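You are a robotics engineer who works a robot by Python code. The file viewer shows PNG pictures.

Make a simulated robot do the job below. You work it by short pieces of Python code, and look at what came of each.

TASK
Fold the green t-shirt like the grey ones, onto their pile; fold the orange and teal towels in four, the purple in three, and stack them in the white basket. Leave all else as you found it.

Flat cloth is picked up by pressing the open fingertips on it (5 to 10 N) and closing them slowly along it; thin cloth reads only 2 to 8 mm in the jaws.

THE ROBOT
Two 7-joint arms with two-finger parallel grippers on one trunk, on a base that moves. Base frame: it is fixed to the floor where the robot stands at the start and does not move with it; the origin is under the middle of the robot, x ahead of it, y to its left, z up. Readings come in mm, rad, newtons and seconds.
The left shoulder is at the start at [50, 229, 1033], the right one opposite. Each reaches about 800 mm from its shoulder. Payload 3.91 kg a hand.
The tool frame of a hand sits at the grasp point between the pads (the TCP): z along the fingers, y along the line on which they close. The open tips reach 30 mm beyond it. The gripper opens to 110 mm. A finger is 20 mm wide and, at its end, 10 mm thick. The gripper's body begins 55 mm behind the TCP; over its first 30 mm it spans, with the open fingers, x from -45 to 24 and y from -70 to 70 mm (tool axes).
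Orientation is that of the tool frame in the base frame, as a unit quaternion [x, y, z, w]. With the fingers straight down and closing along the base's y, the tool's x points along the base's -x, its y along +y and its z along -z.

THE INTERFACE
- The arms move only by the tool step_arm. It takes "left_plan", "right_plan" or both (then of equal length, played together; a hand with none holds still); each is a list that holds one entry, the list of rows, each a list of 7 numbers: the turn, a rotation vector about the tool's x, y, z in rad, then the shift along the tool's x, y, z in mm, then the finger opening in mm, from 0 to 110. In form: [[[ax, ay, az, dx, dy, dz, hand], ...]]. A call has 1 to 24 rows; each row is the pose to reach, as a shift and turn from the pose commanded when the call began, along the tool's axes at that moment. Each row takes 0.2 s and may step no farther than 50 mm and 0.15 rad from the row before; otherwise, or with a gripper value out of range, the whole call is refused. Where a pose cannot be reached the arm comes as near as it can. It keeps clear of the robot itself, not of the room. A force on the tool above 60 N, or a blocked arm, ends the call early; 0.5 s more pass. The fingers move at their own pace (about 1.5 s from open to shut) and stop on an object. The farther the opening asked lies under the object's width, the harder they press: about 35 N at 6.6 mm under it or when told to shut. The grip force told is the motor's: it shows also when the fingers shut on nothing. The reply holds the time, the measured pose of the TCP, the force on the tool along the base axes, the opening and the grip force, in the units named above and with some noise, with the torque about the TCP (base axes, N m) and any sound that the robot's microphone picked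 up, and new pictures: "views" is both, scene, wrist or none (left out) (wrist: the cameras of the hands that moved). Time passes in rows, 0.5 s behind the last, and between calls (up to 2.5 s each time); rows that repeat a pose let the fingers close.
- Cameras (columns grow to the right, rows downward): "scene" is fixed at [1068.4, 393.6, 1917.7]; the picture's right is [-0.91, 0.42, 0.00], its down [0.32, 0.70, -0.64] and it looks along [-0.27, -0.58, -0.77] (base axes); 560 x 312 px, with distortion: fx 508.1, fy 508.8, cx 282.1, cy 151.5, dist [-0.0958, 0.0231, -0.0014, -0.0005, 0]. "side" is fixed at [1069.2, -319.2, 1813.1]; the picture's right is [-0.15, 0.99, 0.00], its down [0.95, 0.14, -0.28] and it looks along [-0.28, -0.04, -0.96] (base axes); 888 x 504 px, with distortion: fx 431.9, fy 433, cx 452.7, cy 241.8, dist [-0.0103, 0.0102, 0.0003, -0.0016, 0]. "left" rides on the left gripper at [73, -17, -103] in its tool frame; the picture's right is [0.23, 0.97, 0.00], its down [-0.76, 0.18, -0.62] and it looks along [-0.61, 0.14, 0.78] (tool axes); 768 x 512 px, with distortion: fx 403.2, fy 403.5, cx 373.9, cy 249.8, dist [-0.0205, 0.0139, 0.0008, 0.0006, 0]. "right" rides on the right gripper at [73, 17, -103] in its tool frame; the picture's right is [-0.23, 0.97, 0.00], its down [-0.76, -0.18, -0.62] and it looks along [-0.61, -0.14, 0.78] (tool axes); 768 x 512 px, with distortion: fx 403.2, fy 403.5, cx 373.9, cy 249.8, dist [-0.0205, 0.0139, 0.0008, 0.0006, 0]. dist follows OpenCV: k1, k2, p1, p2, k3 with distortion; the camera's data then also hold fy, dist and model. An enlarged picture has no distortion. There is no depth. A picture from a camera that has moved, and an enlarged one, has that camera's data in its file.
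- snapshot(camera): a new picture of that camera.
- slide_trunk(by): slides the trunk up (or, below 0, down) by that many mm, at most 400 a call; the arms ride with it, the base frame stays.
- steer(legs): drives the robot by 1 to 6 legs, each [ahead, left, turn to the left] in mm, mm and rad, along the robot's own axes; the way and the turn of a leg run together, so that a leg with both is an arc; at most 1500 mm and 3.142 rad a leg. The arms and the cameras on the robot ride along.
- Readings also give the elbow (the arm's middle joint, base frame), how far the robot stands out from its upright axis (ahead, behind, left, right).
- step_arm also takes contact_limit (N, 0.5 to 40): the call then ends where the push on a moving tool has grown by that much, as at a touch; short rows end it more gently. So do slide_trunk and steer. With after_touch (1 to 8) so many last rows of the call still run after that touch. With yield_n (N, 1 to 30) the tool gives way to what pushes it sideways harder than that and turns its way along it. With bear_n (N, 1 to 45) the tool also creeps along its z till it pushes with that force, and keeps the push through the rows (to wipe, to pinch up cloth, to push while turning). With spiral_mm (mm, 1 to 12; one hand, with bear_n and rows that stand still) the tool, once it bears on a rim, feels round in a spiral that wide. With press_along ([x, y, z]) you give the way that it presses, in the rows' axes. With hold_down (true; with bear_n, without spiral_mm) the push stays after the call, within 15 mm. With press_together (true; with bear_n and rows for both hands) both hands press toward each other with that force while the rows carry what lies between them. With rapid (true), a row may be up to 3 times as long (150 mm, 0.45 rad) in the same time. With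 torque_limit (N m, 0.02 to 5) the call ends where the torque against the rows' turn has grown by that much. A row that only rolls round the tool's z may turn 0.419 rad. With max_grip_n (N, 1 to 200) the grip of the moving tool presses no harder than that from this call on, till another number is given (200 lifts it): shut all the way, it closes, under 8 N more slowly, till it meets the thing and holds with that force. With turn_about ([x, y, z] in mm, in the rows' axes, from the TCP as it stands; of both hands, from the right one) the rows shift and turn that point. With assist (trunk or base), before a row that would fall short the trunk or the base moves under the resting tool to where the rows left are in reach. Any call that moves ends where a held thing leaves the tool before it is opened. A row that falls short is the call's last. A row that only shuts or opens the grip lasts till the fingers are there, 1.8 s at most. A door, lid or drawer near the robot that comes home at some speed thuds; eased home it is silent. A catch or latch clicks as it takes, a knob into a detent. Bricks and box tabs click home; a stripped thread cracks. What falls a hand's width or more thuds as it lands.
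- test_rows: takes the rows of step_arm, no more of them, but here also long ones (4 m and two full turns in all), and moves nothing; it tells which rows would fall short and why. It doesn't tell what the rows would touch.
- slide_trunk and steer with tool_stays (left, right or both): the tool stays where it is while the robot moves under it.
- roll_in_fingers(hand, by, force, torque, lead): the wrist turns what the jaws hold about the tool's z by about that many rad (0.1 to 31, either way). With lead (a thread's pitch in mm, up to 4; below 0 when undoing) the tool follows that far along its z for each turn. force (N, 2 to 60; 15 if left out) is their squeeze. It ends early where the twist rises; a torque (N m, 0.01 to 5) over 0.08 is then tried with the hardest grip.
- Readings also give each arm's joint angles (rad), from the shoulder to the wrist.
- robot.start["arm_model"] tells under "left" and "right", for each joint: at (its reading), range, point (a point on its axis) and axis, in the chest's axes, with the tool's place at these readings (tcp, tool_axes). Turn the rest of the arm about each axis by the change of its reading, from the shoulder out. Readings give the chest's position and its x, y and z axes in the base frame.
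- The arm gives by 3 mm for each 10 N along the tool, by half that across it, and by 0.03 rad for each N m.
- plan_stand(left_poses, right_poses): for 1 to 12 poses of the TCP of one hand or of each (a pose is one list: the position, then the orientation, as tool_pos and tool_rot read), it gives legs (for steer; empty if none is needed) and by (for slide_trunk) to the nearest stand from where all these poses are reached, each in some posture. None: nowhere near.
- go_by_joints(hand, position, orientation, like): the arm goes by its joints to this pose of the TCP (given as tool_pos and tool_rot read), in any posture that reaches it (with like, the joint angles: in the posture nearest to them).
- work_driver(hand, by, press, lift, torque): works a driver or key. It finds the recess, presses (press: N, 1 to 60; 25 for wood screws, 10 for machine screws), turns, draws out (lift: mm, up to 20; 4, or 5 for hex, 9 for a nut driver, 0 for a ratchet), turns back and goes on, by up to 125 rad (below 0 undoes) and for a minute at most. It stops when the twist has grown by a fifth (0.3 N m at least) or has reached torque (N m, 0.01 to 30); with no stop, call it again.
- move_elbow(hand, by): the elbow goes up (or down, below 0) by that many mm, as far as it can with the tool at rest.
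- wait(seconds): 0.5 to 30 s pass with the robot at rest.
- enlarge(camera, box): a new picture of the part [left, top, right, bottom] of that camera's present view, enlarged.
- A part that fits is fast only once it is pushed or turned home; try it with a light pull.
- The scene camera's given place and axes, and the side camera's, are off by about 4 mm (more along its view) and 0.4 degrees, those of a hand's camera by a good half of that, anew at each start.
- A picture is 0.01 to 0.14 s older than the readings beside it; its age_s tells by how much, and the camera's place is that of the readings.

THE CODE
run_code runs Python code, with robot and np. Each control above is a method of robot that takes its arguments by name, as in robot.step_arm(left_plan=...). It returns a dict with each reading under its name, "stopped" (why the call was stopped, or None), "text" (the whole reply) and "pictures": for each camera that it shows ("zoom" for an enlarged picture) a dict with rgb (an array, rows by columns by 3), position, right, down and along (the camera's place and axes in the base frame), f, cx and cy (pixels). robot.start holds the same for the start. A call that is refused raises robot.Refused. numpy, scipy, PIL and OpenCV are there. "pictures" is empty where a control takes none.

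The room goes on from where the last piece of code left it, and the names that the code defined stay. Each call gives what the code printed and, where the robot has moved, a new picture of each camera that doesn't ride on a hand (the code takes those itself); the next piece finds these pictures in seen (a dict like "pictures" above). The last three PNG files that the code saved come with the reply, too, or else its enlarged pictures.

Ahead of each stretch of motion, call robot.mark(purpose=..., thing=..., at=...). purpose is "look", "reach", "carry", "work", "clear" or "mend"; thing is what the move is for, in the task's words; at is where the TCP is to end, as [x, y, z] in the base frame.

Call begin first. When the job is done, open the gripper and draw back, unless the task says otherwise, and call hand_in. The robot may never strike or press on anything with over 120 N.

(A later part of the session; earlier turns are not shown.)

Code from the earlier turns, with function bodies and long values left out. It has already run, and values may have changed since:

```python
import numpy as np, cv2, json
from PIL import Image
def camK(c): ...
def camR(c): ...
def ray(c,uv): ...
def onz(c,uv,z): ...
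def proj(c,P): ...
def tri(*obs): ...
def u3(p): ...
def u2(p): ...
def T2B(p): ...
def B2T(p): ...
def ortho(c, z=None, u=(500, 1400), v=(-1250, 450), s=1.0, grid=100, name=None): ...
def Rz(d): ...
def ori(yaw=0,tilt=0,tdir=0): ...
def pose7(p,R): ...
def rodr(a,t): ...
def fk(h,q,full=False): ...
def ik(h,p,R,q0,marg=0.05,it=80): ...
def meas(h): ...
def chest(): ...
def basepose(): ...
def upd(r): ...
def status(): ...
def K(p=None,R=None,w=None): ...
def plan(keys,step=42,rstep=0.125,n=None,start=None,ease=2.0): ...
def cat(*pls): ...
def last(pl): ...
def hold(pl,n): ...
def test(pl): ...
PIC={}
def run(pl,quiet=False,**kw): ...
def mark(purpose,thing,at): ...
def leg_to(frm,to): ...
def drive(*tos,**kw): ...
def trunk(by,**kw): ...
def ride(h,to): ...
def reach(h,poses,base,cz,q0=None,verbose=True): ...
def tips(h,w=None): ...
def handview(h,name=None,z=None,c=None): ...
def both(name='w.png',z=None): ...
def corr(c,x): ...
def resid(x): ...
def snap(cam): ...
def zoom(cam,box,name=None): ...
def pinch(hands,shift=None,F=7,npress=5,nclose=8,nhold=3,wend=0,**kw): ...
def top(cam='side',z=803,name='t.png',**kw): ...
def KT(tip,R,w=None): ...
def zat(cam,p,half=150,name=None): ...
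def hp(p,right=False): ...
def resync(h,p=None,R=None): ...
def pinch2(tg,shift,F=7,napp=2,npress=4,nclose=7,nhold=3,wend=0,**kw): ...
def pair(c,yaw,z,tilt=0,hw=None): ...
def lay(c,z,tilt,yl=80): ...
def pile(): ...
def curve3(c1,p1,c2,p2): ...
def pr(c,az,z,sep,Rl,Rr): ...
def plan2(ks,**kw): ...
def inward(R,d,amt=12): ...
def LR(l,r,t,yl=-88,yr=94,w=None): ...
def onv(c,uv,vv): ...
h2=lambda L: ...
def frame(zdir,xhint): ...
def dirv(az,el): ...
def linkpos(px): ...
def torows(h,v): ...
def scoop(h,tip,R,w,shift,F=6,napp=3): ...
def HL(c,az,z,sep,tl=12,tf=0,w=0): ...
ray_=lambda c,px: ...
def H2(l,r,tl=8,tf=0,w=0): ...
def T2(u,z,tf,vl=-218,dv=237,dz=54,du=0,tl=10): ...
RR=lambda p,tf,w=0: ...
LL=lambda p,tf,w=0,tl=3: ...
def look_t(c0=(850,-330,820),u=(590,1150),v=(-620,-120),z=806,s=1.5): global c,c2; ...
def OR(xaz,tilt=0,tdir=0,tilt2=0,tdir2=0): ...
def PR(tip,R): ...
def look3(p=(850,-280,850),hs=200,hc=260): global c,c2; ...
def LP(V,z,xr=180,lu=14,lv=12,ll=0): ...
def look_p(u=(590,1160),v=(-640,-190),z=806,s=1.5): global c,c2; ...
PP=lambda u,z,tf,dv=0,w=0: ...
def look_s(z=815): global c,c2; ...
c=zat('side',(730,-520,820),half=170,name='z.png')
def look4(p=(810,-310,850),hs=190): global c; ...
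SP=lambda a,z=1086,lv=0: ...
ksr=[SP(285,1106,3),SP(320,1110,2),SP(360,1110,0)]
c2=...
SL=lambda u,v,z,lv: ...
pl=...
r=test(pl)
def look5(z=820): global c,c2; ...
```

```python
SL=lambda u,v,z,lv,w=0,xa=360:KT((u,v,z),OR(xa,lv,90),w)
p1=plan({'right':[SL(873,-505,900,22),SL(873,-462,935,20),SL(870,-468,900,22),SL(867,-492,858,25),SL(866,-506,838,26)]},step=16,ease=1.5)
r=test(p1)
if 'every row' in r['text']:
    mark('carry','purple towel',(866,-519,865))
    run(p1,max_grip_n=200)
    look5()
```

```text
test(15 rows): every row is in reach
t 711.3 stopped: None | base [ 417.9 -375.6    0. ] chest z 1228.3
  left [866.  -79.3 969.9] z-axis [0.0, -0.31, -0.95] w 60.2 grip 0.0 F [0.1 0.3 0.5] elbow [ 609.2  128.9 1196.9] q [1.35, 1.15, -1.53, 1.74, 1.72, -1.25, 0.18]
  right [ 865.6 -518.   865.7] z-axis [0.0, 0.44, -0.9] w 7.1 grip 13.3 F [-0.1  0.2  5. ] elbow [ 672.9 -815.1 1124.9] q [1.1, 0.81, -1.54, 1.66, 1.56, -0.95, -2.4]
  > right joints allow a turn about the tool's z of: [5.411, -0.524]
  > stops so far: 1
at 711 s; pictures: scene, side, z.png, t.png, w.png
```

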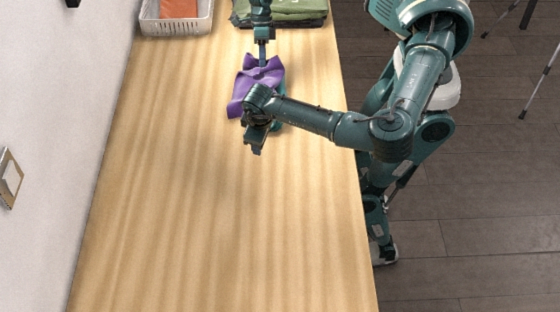

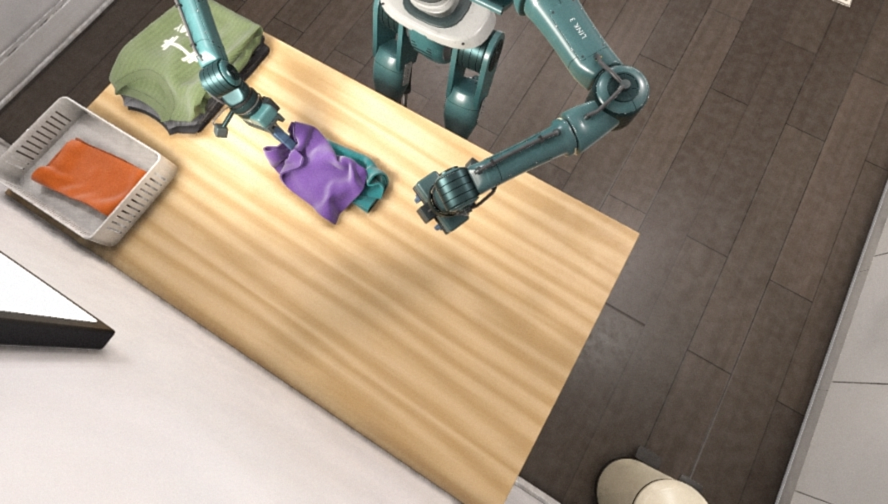

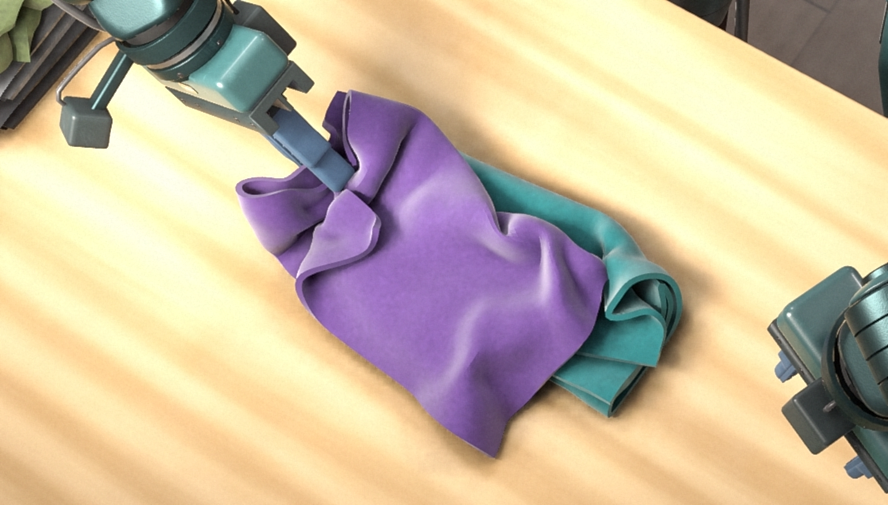

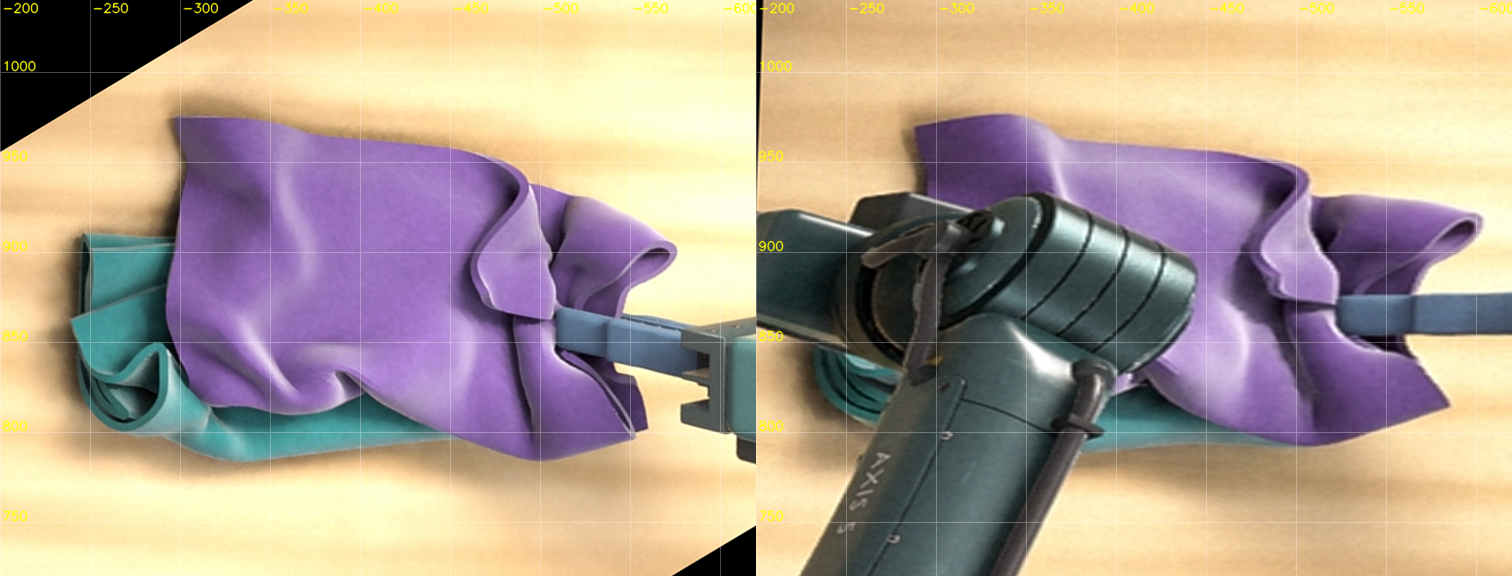

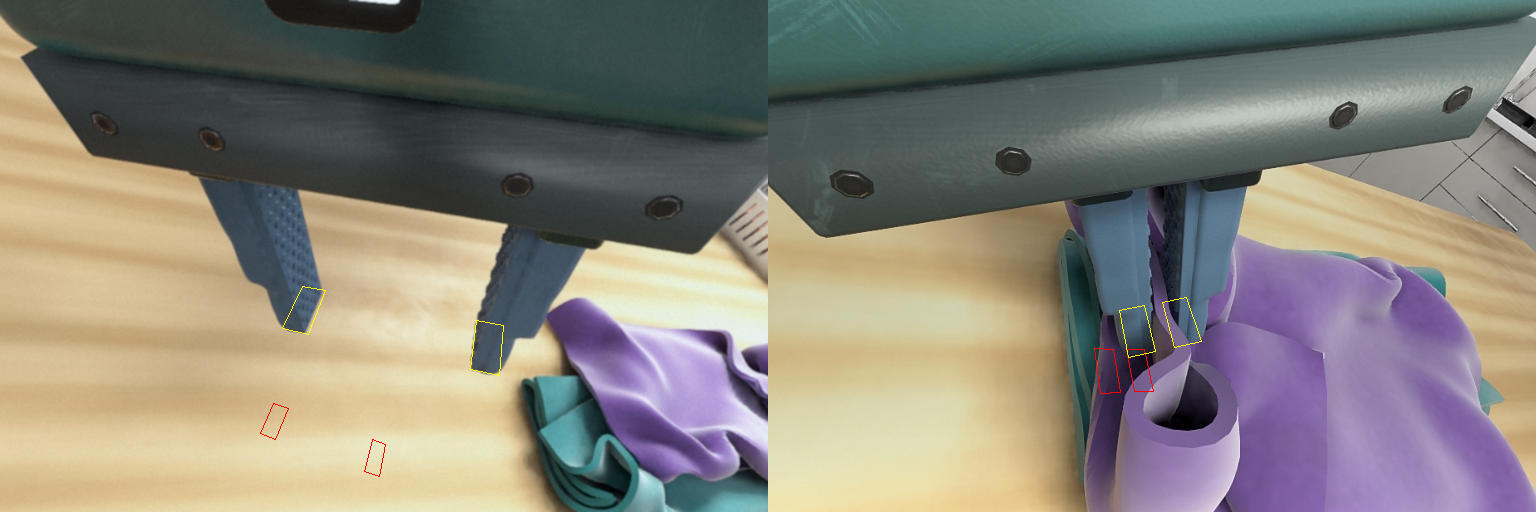

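```python
p1=plan({'right':[SL(870,-500,880,24),SL(882,-420,1000,16),SL(888,-320,1085,6),SL(888,-262,1104,0)]},step=26,ease=2.5)
r=test(p1)
if 'every row' in r['text']:
    mark('mend','purple towel',(888,-262,1134))
    run(p1,max_grip_n=200)
    look4(p=(850,-290,880),hs=260); c2=zat('scene',(850,-300,900),half=250); Image.fromarray(c2['rgb']).resize((1120,624),Image.LANCZOS).save('z2.png')
```

```text
test(18 rows): every row is in reach
t 715.4 stopped: None | base [ 418.3 -375.7    0. ] chest z 1227.4
  left [866.2 -79.4 969.9] z-axis [0.0, -0.31, -0.95] w 60.2 grip 0.1 F [0.2 0.3 0.2] elbow [ 609.2  129.  1196. ] q [1.35, 1.15, -1.53, 1.74, 1.72, -1.26, 0.18]
  right [ 887.8 -261.7 1134.3] z-axis [0.0, 0.0, -1.0] w 6.5 grip 10.9 F [-0.   0.3 -0.3] elbow [ 766.1 -534.5 1283.1] q [1.75, -0.16, -1.49, 1.04, 1.7, -1.7, -1.92]
  > right joints allow a turn about the tool's z of: [5.061, -1.047]
  > stops so far: 1
at 717 s; pictures: scene, side, z.png, w.png, z2.png
```

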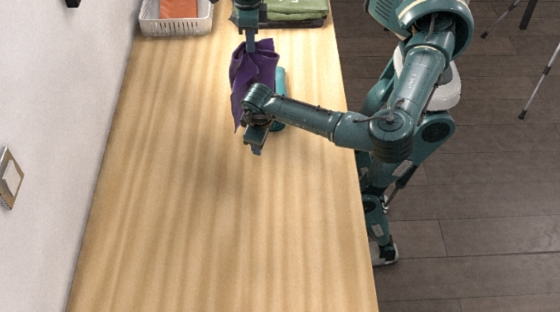

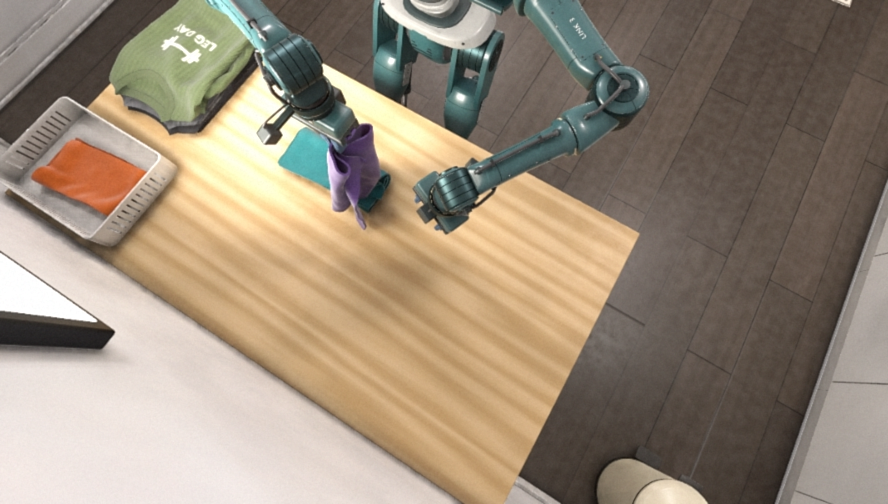

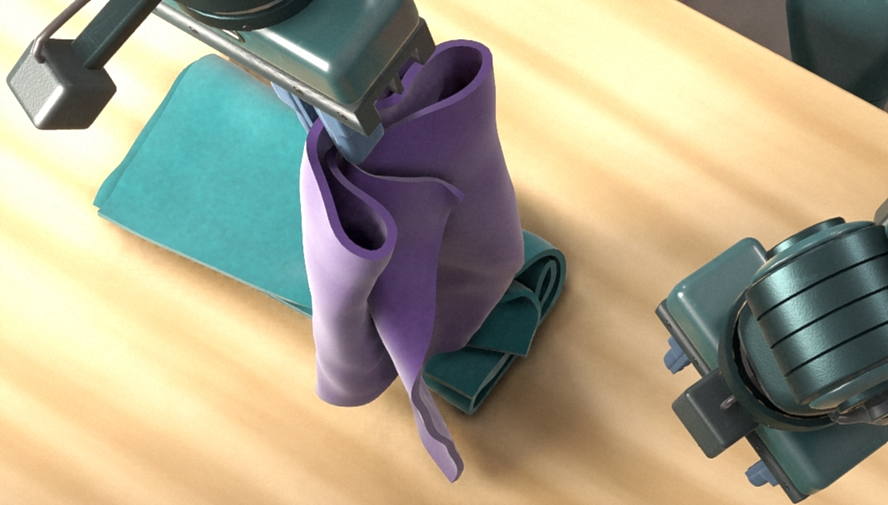

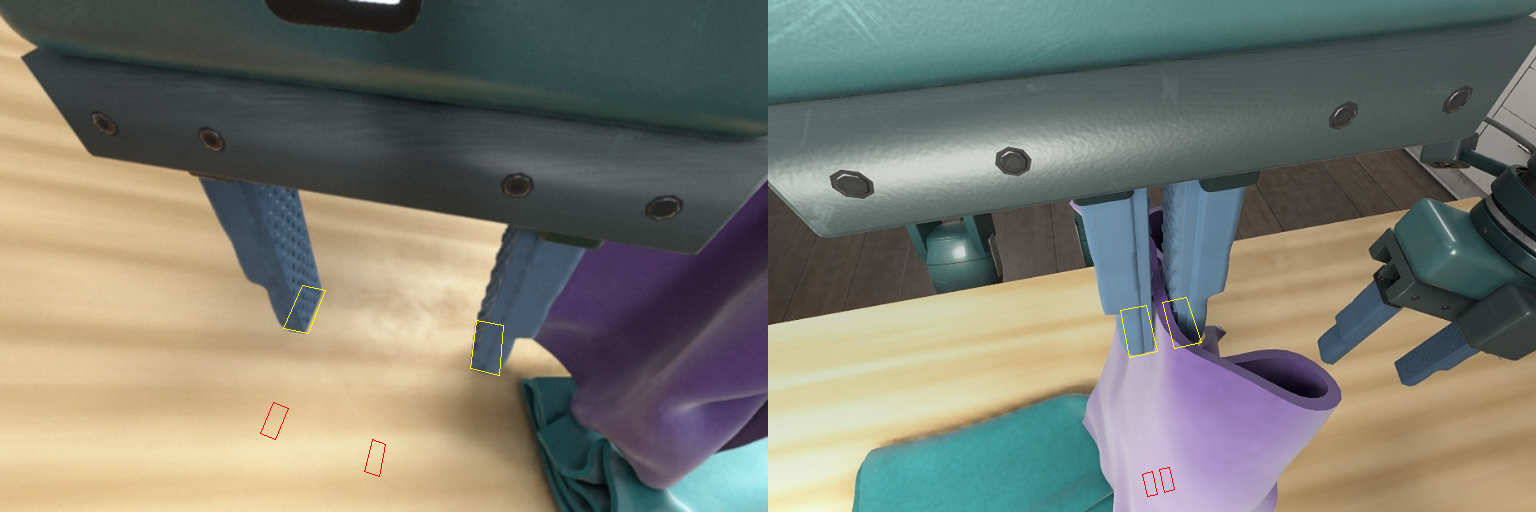

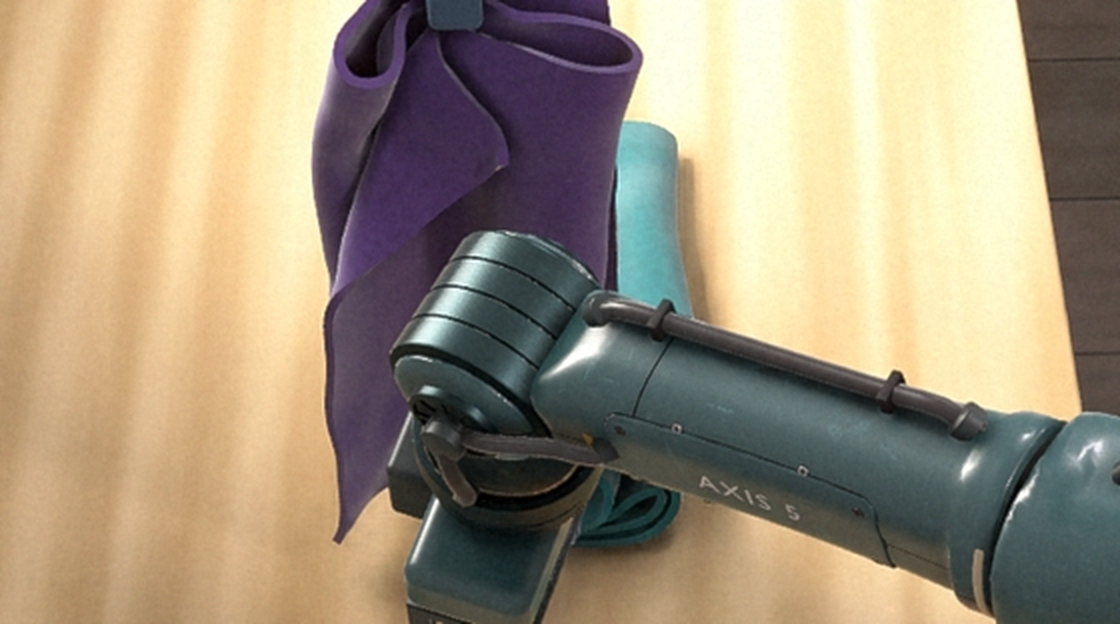

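```python
pl=plan({'right':[SL(888,-270,1088,2),SL(887,-298,1056,7),SL(883,-368,988,15),SL(876,-442,914,21),SL(869,-492,862,25),SL(867,-510,842,26)]},step=20,ease=2)
r=test(pl)
if 'every row' in r['text']:
    mark('carry','purple towel',(867,-523,869))
    run(pl,max_grip_n=200)
    look5()
```

```text
test(21 rows): every row is in reach
t 723.2 stopped: None | base [ 418.4 -375.7    0. ] chest z 1228.8
  left [866.2 -79.2 969.8] z-axis [0.0, -0.31, -0.95] w 60.2 grip 0.0 F [0.  0.2 0.3] elbow [ 609.2  128.9 1196.9] q [1.34, 1.15, -1.53, 1.74, 1.72, -1.25, 0.18]
  right [ 866.8 -522.   868.5] z-axis [-0.01, 0.44, -0.9] w 6.5 grip 10.5 F [0.  0.8 0.6] elbow [ 674.2 -815.5 1132.1] q [1.13, 0.81, -1.58, 1.66, 1.58, -0.95, -2.4]
  > right joints allow a turn about the tool's z of: [5.411, -0.524]
  > stops so far: 1
at 723 s; pictures: scene, side, z.png, t.png, w.png
```

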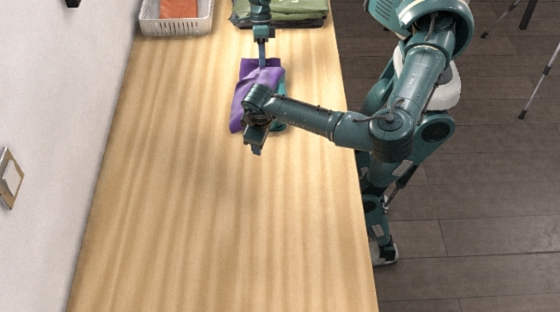

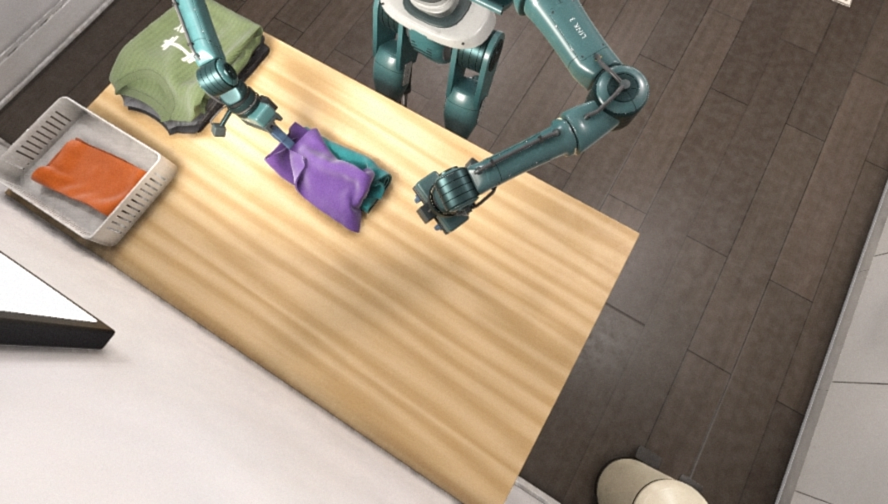

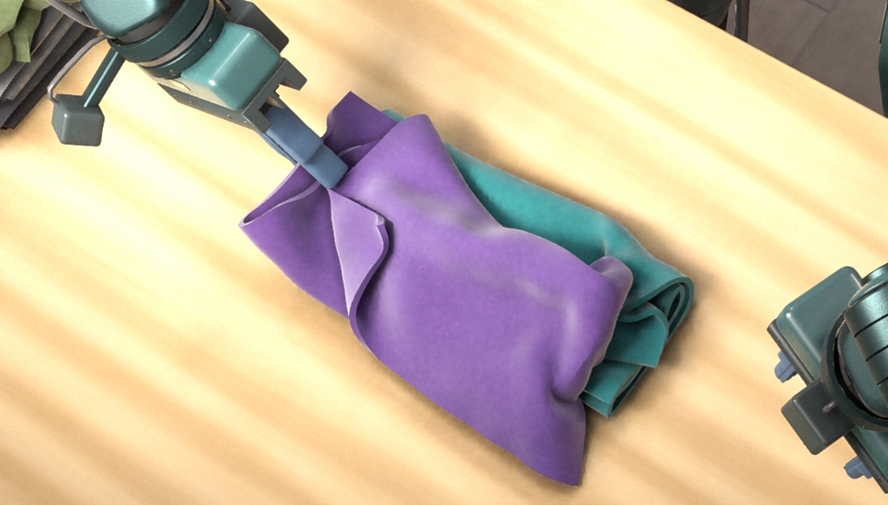

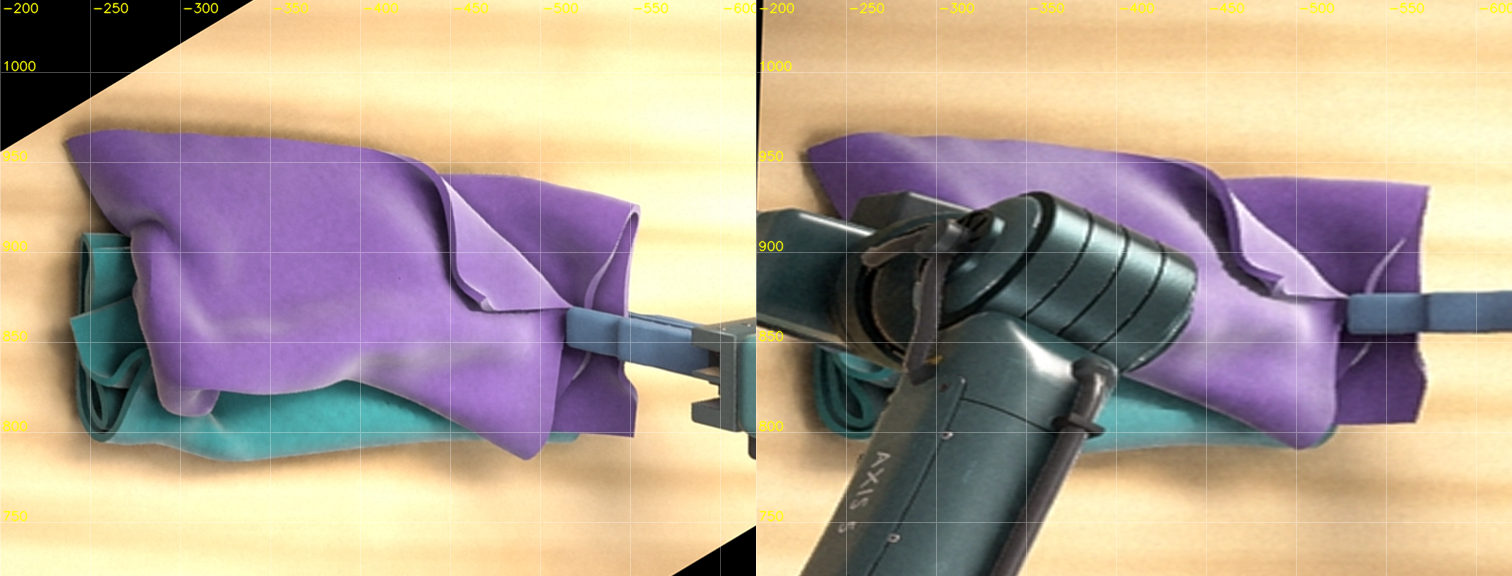

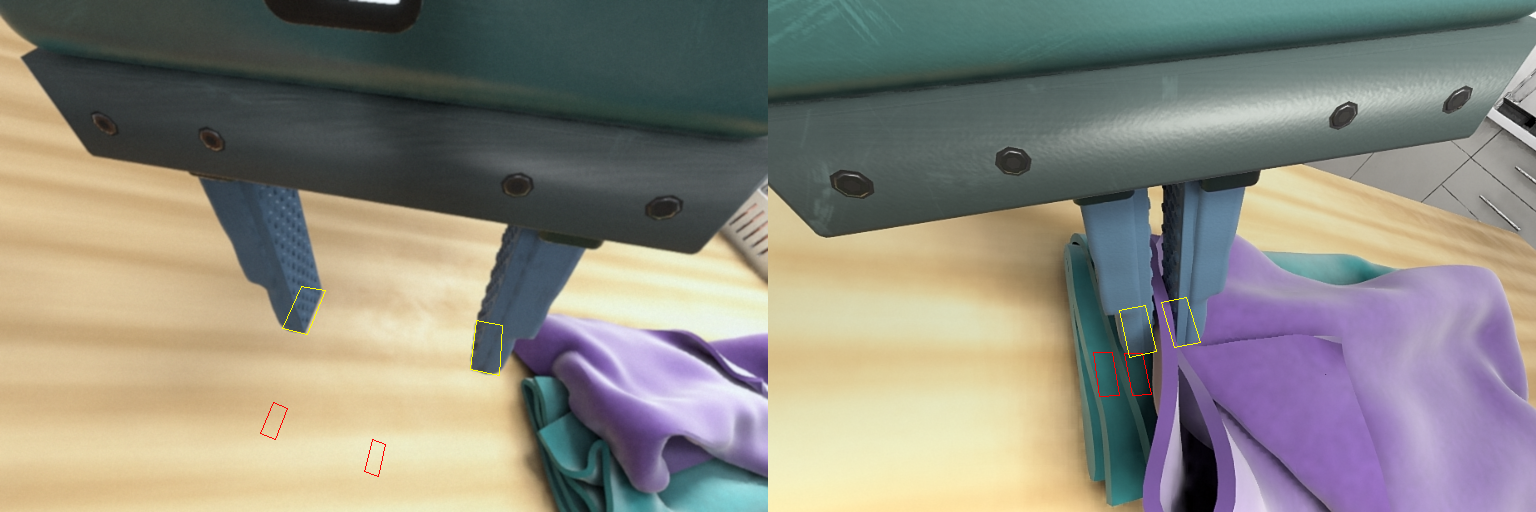

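```python
p2=plan({'right':[SL(867,-511,841,26,28)]},n=3,ease=0.5)
p3=plan({'right':[SL(867,-532,844,22,32),SL(868,-560,856,16,34),SL(875,-590,905,12,34,345),SL(880,-600,935,12,34,325)]},step=20,start=last(p2))
pl=cat(p2,p3)
r=test(pl)
if 'every row' in r['text']:
    mark('clear','purple towel',(880,-606,964))
    run(pl)
    look5()
```

```text
test(14 rows): every row is in reach
t 731.5 stopped: None | base [ 418.4 -375.6    0. ] chest z 1227.7
  left [866.2 -79.4 970. ] z-axis [0.0, -0.31, -0.95] w 60.2 grip 0.0 F [0.1 0.2 0.3] elbow [ 609.3  128.8 1196. ] q [1.35, 1.15, -1.53, 1.74, 1.72, -1.25, 0.18]
  right [ 880.  -606.1  963.7] z-axis [-0.0, 0.21, -0.98] w 32.8 grip 0.0 F [-0.2  0.5  0.4] elbow [ 659.9 -846.4 1191.2] q [1.38, 0.96, -1.57, 1.75, 1.59, -1.29, -1.76]
  > right joints allow a turn about the tool's z of: [4.712, -1.222]
  > stops so far: 1
at 732 s; pictures: scene, side, z.png, t.png, w.png
```

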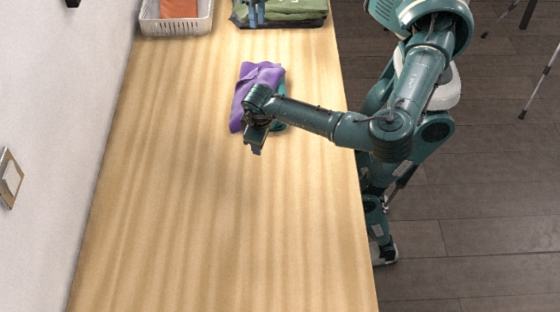

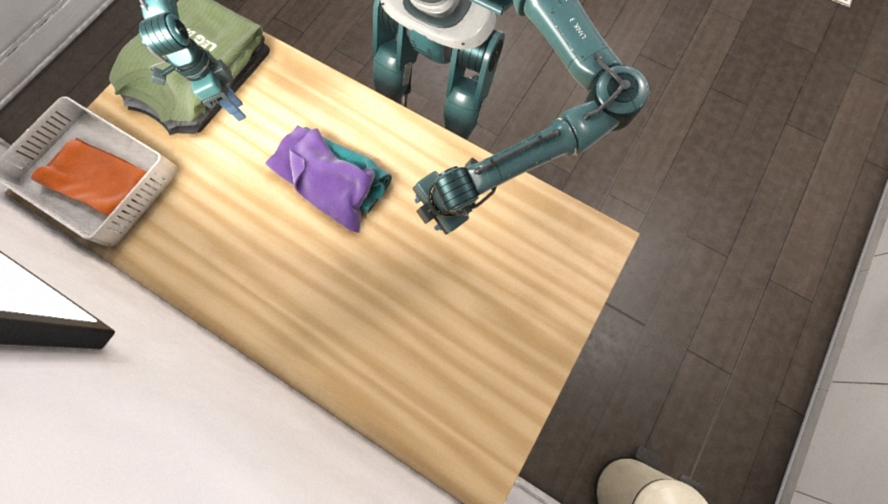

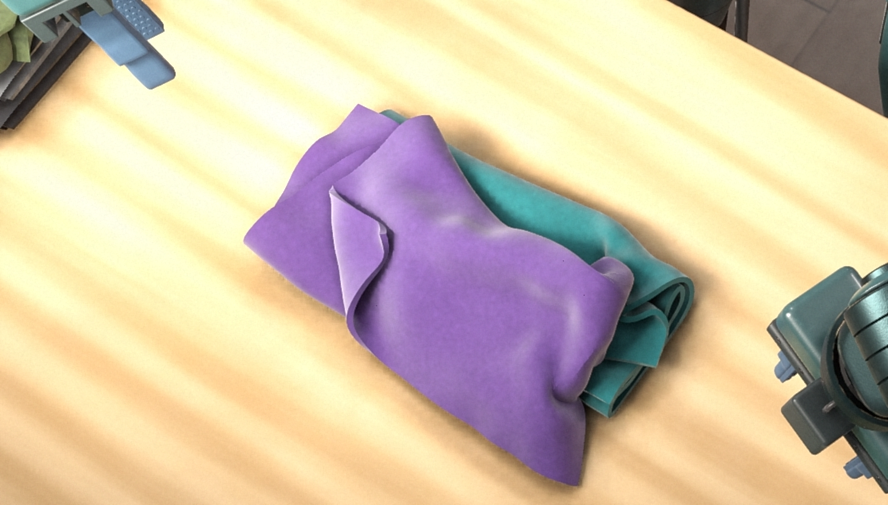

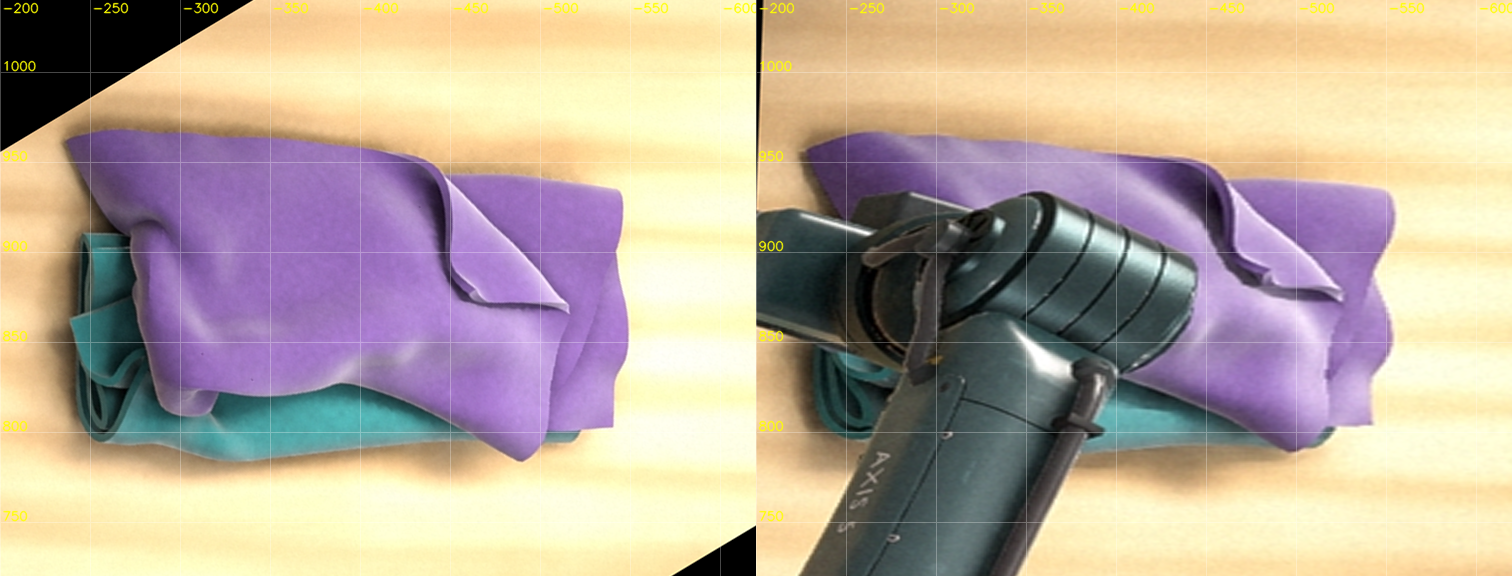

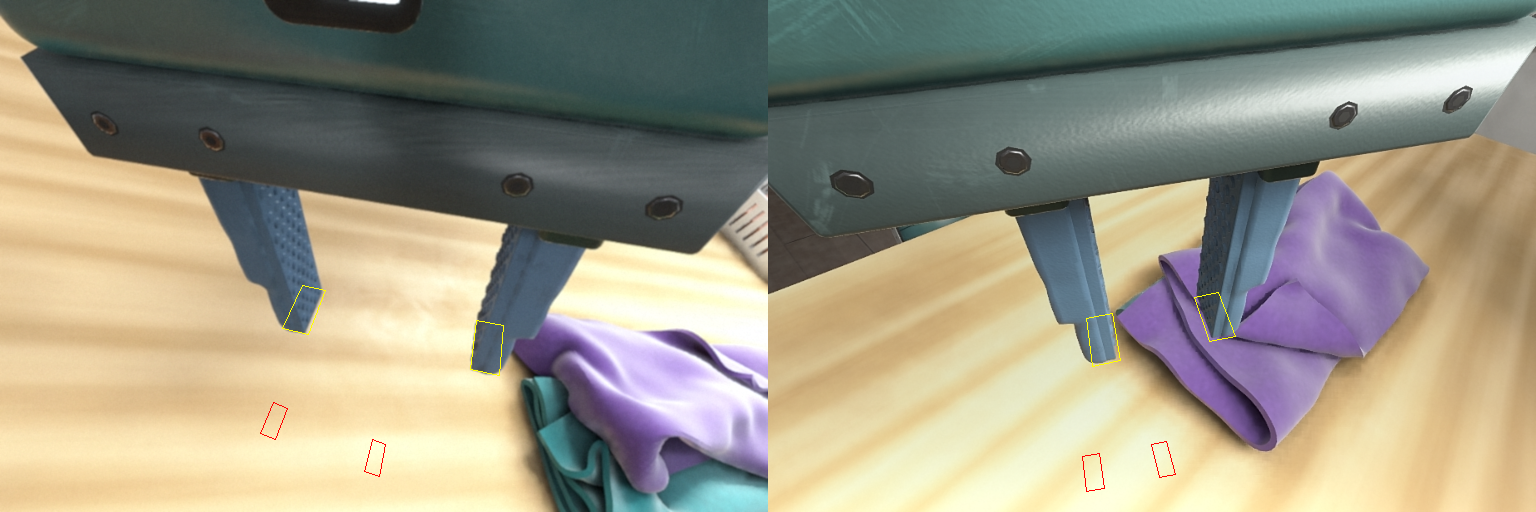

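```python
import inspect
status()
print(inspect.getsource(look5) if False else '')
look5()
```

```text
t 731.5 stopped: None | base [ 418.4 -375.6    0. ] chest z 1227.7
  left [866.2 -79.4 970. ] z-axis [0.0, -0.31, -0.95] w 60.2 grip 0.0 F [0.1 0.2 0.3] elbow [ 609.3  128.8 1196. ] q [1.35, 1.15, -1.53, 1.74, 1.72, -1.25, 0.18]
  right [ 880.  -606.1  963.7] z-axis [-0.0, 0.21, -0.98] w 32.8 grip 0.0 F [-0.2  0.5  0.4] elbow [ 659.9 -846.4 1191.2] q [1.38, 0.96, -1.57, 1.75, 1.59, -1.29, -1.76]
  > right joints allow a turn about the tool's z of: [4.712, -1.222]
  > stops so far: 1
at 732 s; pictures: z.png, t.png, w.png
```

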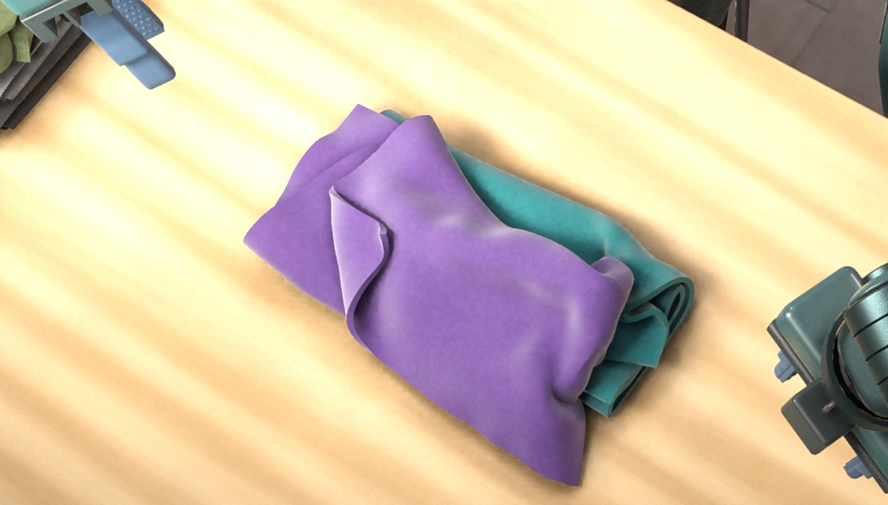

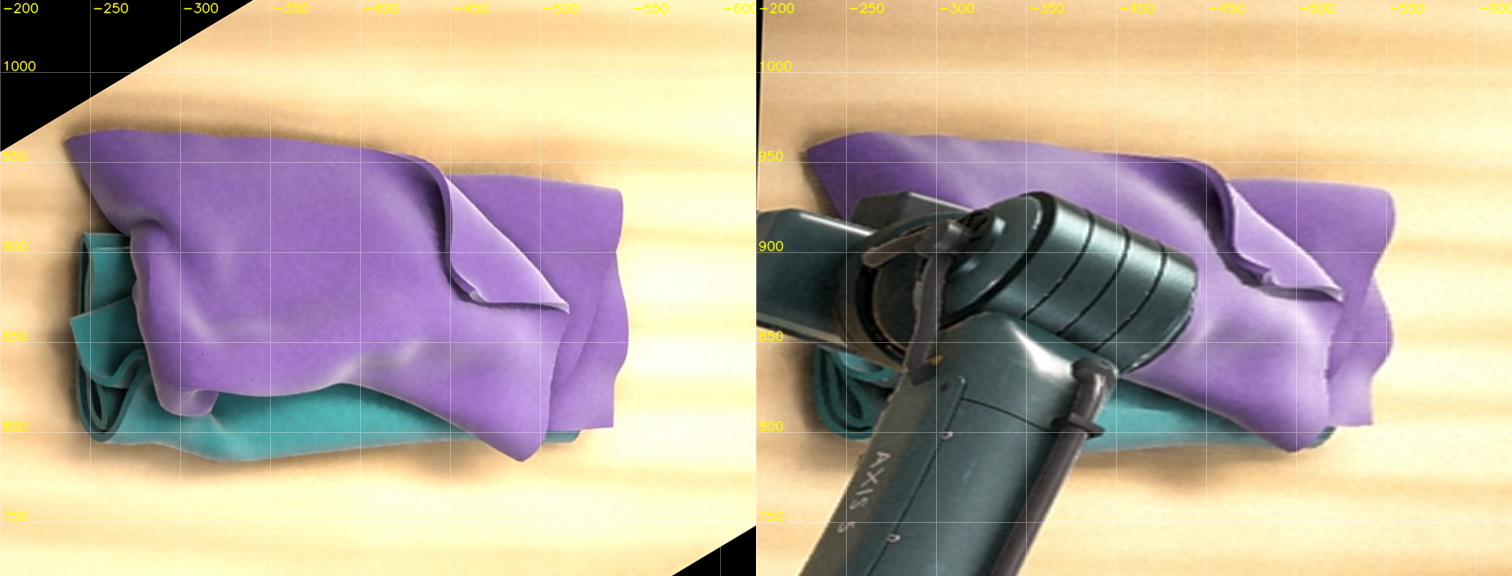

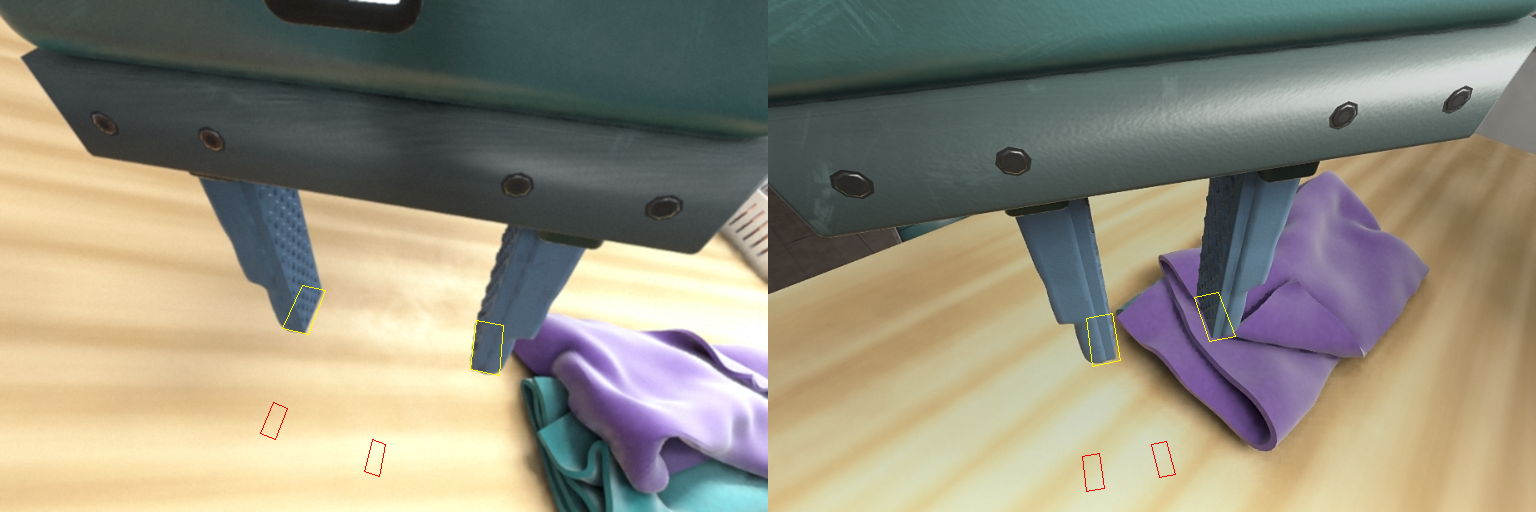

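```python
cA=zat('side',(890,-480,840),half=130,name='a.png'); cB=zat('scene',(890,-480,840),half=150,name='b.png')
c=robot.snapshot(camera='right')['pictures']['right']; PIC['right']=c
cC=robot.enlarge(camera='right',box=[60,40,460,340])['pictures']['zoom']
Image.fromarray(np.ascontiguousarray(cC['rgb'][::-1,::-1])).save('c.png')
print(cA['rgb'].shape,cB['rgb'].shape,cC['rgb'].shape)
```

```text
(505, 888, 3) (312, 560, 3) (512, 768, 3)
at 732 s; pictures: a.png, b.png, c.png
```

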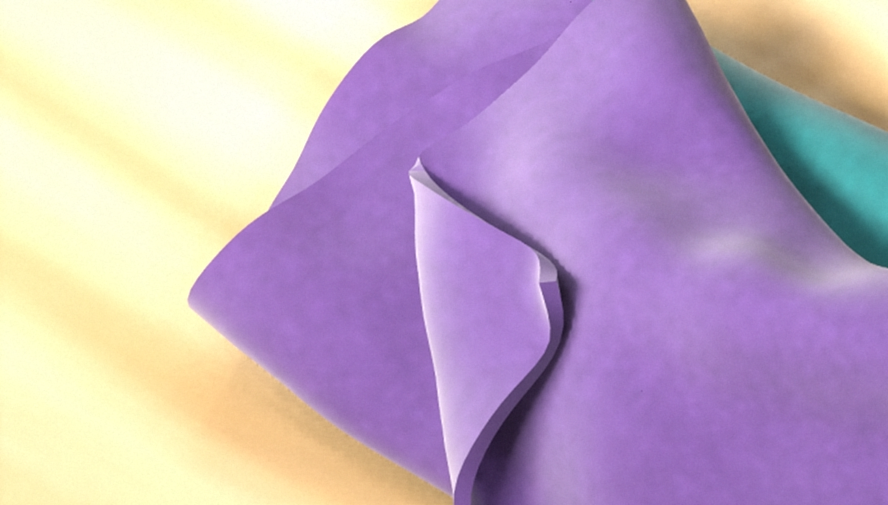

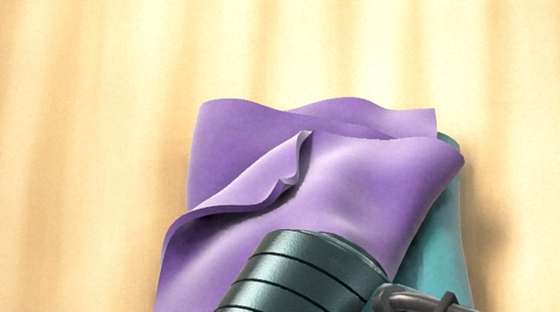

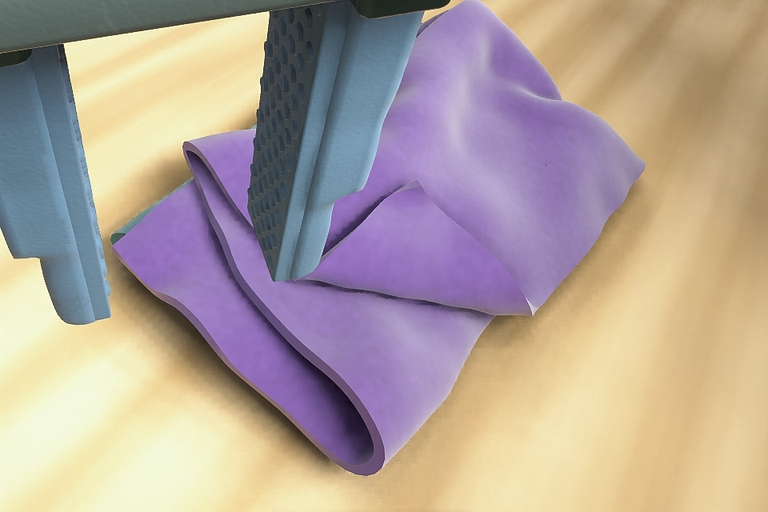

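```python
f=lambda p:(767-p[0],511-p[1])
def T(*o):
    P,e=tri(*o); return np.round(B2T(P),0),e
print('tip',T((cA,(548,268)),(cB,(290,181)),(cC,f((417,183)))))
print('fold end R',T((cA,(415,165)),(cB,(308,133))))
print('far corner mid',T((cA,(190,300)),(cB,(203,103)),(cC,f((372,470)))))
for p,z in (((530,312),820),((530,312),830),((185,147),835),((185,147),845),((113,240),825),((113,240),815)):
    print(p,z,np.round(B2T(onz(cC,f(p),z))))
cS=zat('side',(870,-410,830),half=330)
print('near corner mid/top',T((cS,(428,116)),(cB,(462,152)),(cC,f((185,147)))))
print('near corner bottom',T((cS,(358,104)),(cB,(435,109)),(cC,f((113,240)))))
print('far fold end',T((cS,(348,322)),(cC,f((530,312)))))
```

```text
tip (array([ 885., -439.,  860.]), [1.4, 2.5, 2.7])
fold end R (array([ 873., -504.,  837.]), [0.8, 0.8])
far corner mid (array([ 935., -542.,  825.]), [1.7, 2.5, 2.3])
(530, 312) 820 [ 954. -424.  820.]
(530, 312) 830 [ 953. -435.  830.]
(185, 147) 835 [ 790. -477.  835.]
(185, 147) 845 [ 796. -486.  845.]
(113, 240) 825 [ 803. -537.  825.]
(113, 240) 815 [ 798. -531.  815.]
near corner mid/top (array([ 791., -480.,  839.]), [1.2, 1.7, 1.1])
near corner bottom (array([ 804., -537.,  824.]), [0.9, 0.5, 0.8])
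far fold end (array([ 950., -436.,  831.]), [2.7, 2.7])
at 732 s; pictures: 1119_zoom.png
```

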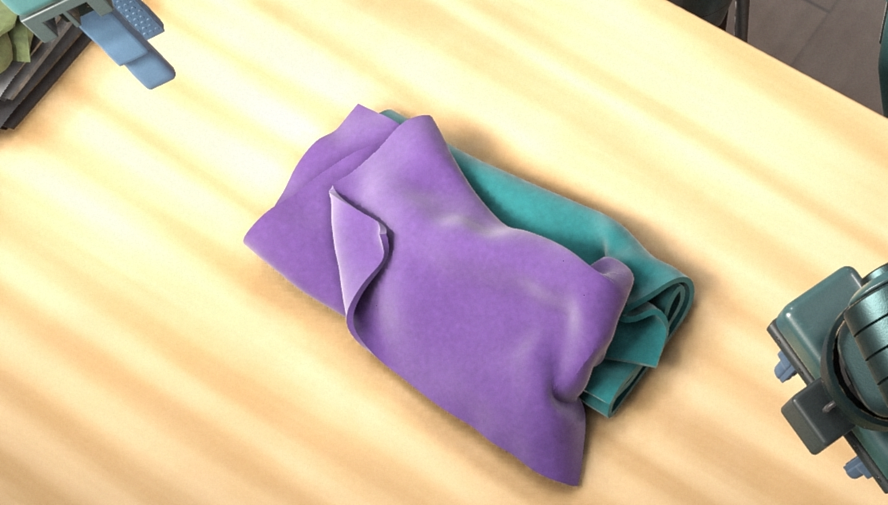

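```python
Rn=OR(250,18,340)
d=dirv(340,0)
Cn=np.array([804,-471,830.])
mark('reach','purple towel',Cn-30*Rn[:,2])
pl=plan({'right':[KT((822,-520,905),OR(275,12,10),46),KT(Cn+[-6,2,30],Rn,52)]})
r=test(pl)
if 'every row' in r['text']:
    run(pl)
    handview('right','h.png',z=830)
    print(np.round(tips('right'),0))
```

```text
test(13 rows): every row is in reach
t 734.5 stopped: None | base [ 418.4 -375.6    0. ] chest z 1228.0
  left [866.1 -79.4 969.9] z-axis [0.0, -0.31, -0.95] w 60.2 grip 0.0 F [0.1 0.1 0.3] elbow [ 609.2  129.1 1197. ] q [1.35, 1.15, -1.53, 1.74, 1.72, -1.25, 0.18]
  right [ 789.1 -465.   888. ] z-axis [0.28, -0.11, -0.95] w 51.9 grip 0.1 F [0.1 0.1 0.3] elbow [ 719.6 -742.4 1109.1] q [1.14, 0.52, -1.68, 2.06, 0.79, -1.58, 0.37]
  > right joints allow a turn about the tool's z of: [3.665, -3.84]
  > stops so far: 1
[[[ 824. -467.  867.]
  [ 817. -486.  867.]
  [ 826. -489.  870.]
  [ 833. -470.  870.]]

 [[ 778. -450.  852.]
  [ 771. -469.  852.]
  [ 762. -466.  849.]
  [ 769. -447.  848.]]]
at 735 s; pictures: scene, side, h.png
```

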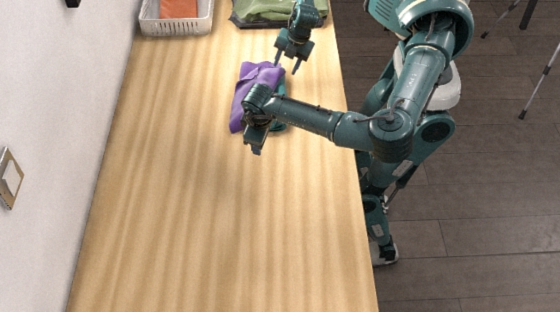

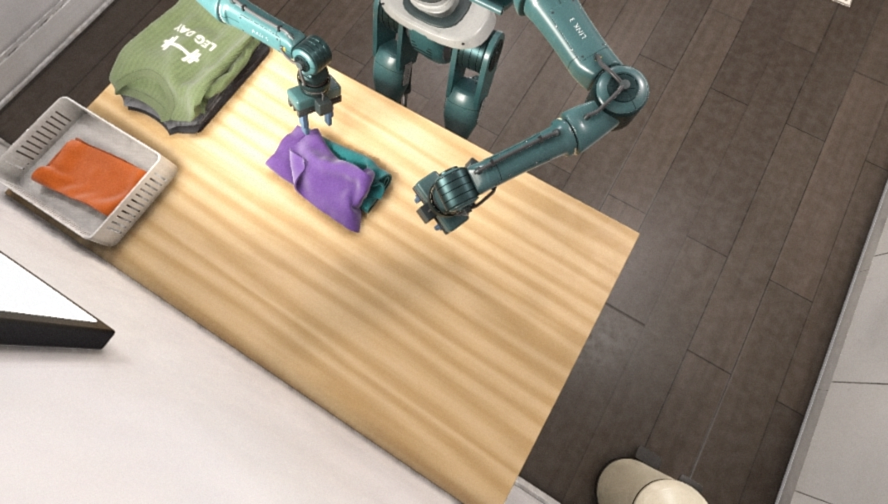

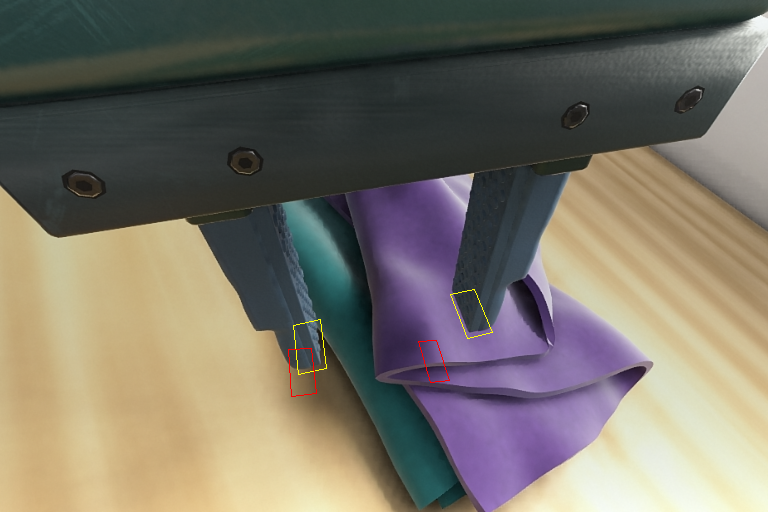

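```python
cH=PIC['right']
print('corner',T((cS,(428,116)),(cB,(462,152)),(cC,f((185,147))),(cH,hp((379,378)))))
print('corner hand only',T((cC,f((185,147))),(cH,hp((379,378)))))
print('bottom corner',T((cC,f((113,240))),(cH,hp((482,512)))))
print('far corner',T((cC,f((372,470))),(cH,hp((651,365)))))
for p,z in (((410,385),825),((440,364),842),((440,384),832),((372,300),836),((350,200),836),((418,505),815)):
    print(p,z,np.round(B2T(onz(cH,hp(p),z))))
```

```text
corner (array([ 791., -479.,  840.]), [0.8, 1.8, 2.0, 1.7])
corner hand only (array([ 792., -478.,  838.]), [1.5, 1.5])
bottom corner (array([ 805., -537.,  827.]), [1.6, 1.6])
far corner (array([ 939., -540.,  830.]), [5.2, 5.2])
(410, 385) 825 [ 811. -482.  825.]
(440, 364) 842 [ 819. -484.  842.]
(440, 384) 832 [ 820. -489.  832.]
(372, 300) 836 [ 812. -442.  836.]
(350, 200) 836 [ 836. -377.  836.]
(418, 505) 815 [ 791. -522.  815.]
at 735 s; pictures: none, as the robot has not moved
```

```python
Cn=np.array([809,-467,830.])
mark('reach','purple towel',Cn-30*Rn[:,2])
rows=scoop('right',Cn,Rn,52,(0,0,0),napp=3)
r=run({'right':rows},max_grip_n=200)
handview('right','h.png',z=830)
```

```text
t 742.6 stopped: None | base [ 418.3 -375.5    0. ] chest z 1228.0
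  left [866.1 -79.4 969.9] z-axis [0.0, -0.31, -0.95] w 60.2 grip 0.0 F [0.2 0.1 0.4] elbow [ 609.2  129.1 1197. ] q [1.35, 1.15, -1.53, 1.74, 1.72, -1.25, 0.18]
  right [ 799.5 -463.2  858.8] z-axis [0.29, -0.1, -0.95] w 8.7 grip 33.7 F [ 1.3 -0.   2.9] elbow [ 717.2 -736.9 1097. ] q [1.1, 0.5, -1.7, 1.96, 0.74, -1.51, 0.34]
  > right joints allow a turn about the tool's z of: [3.665, -3.84]
  > stops so far: 1
at 743 s; pictures: scene, side, h.png
```

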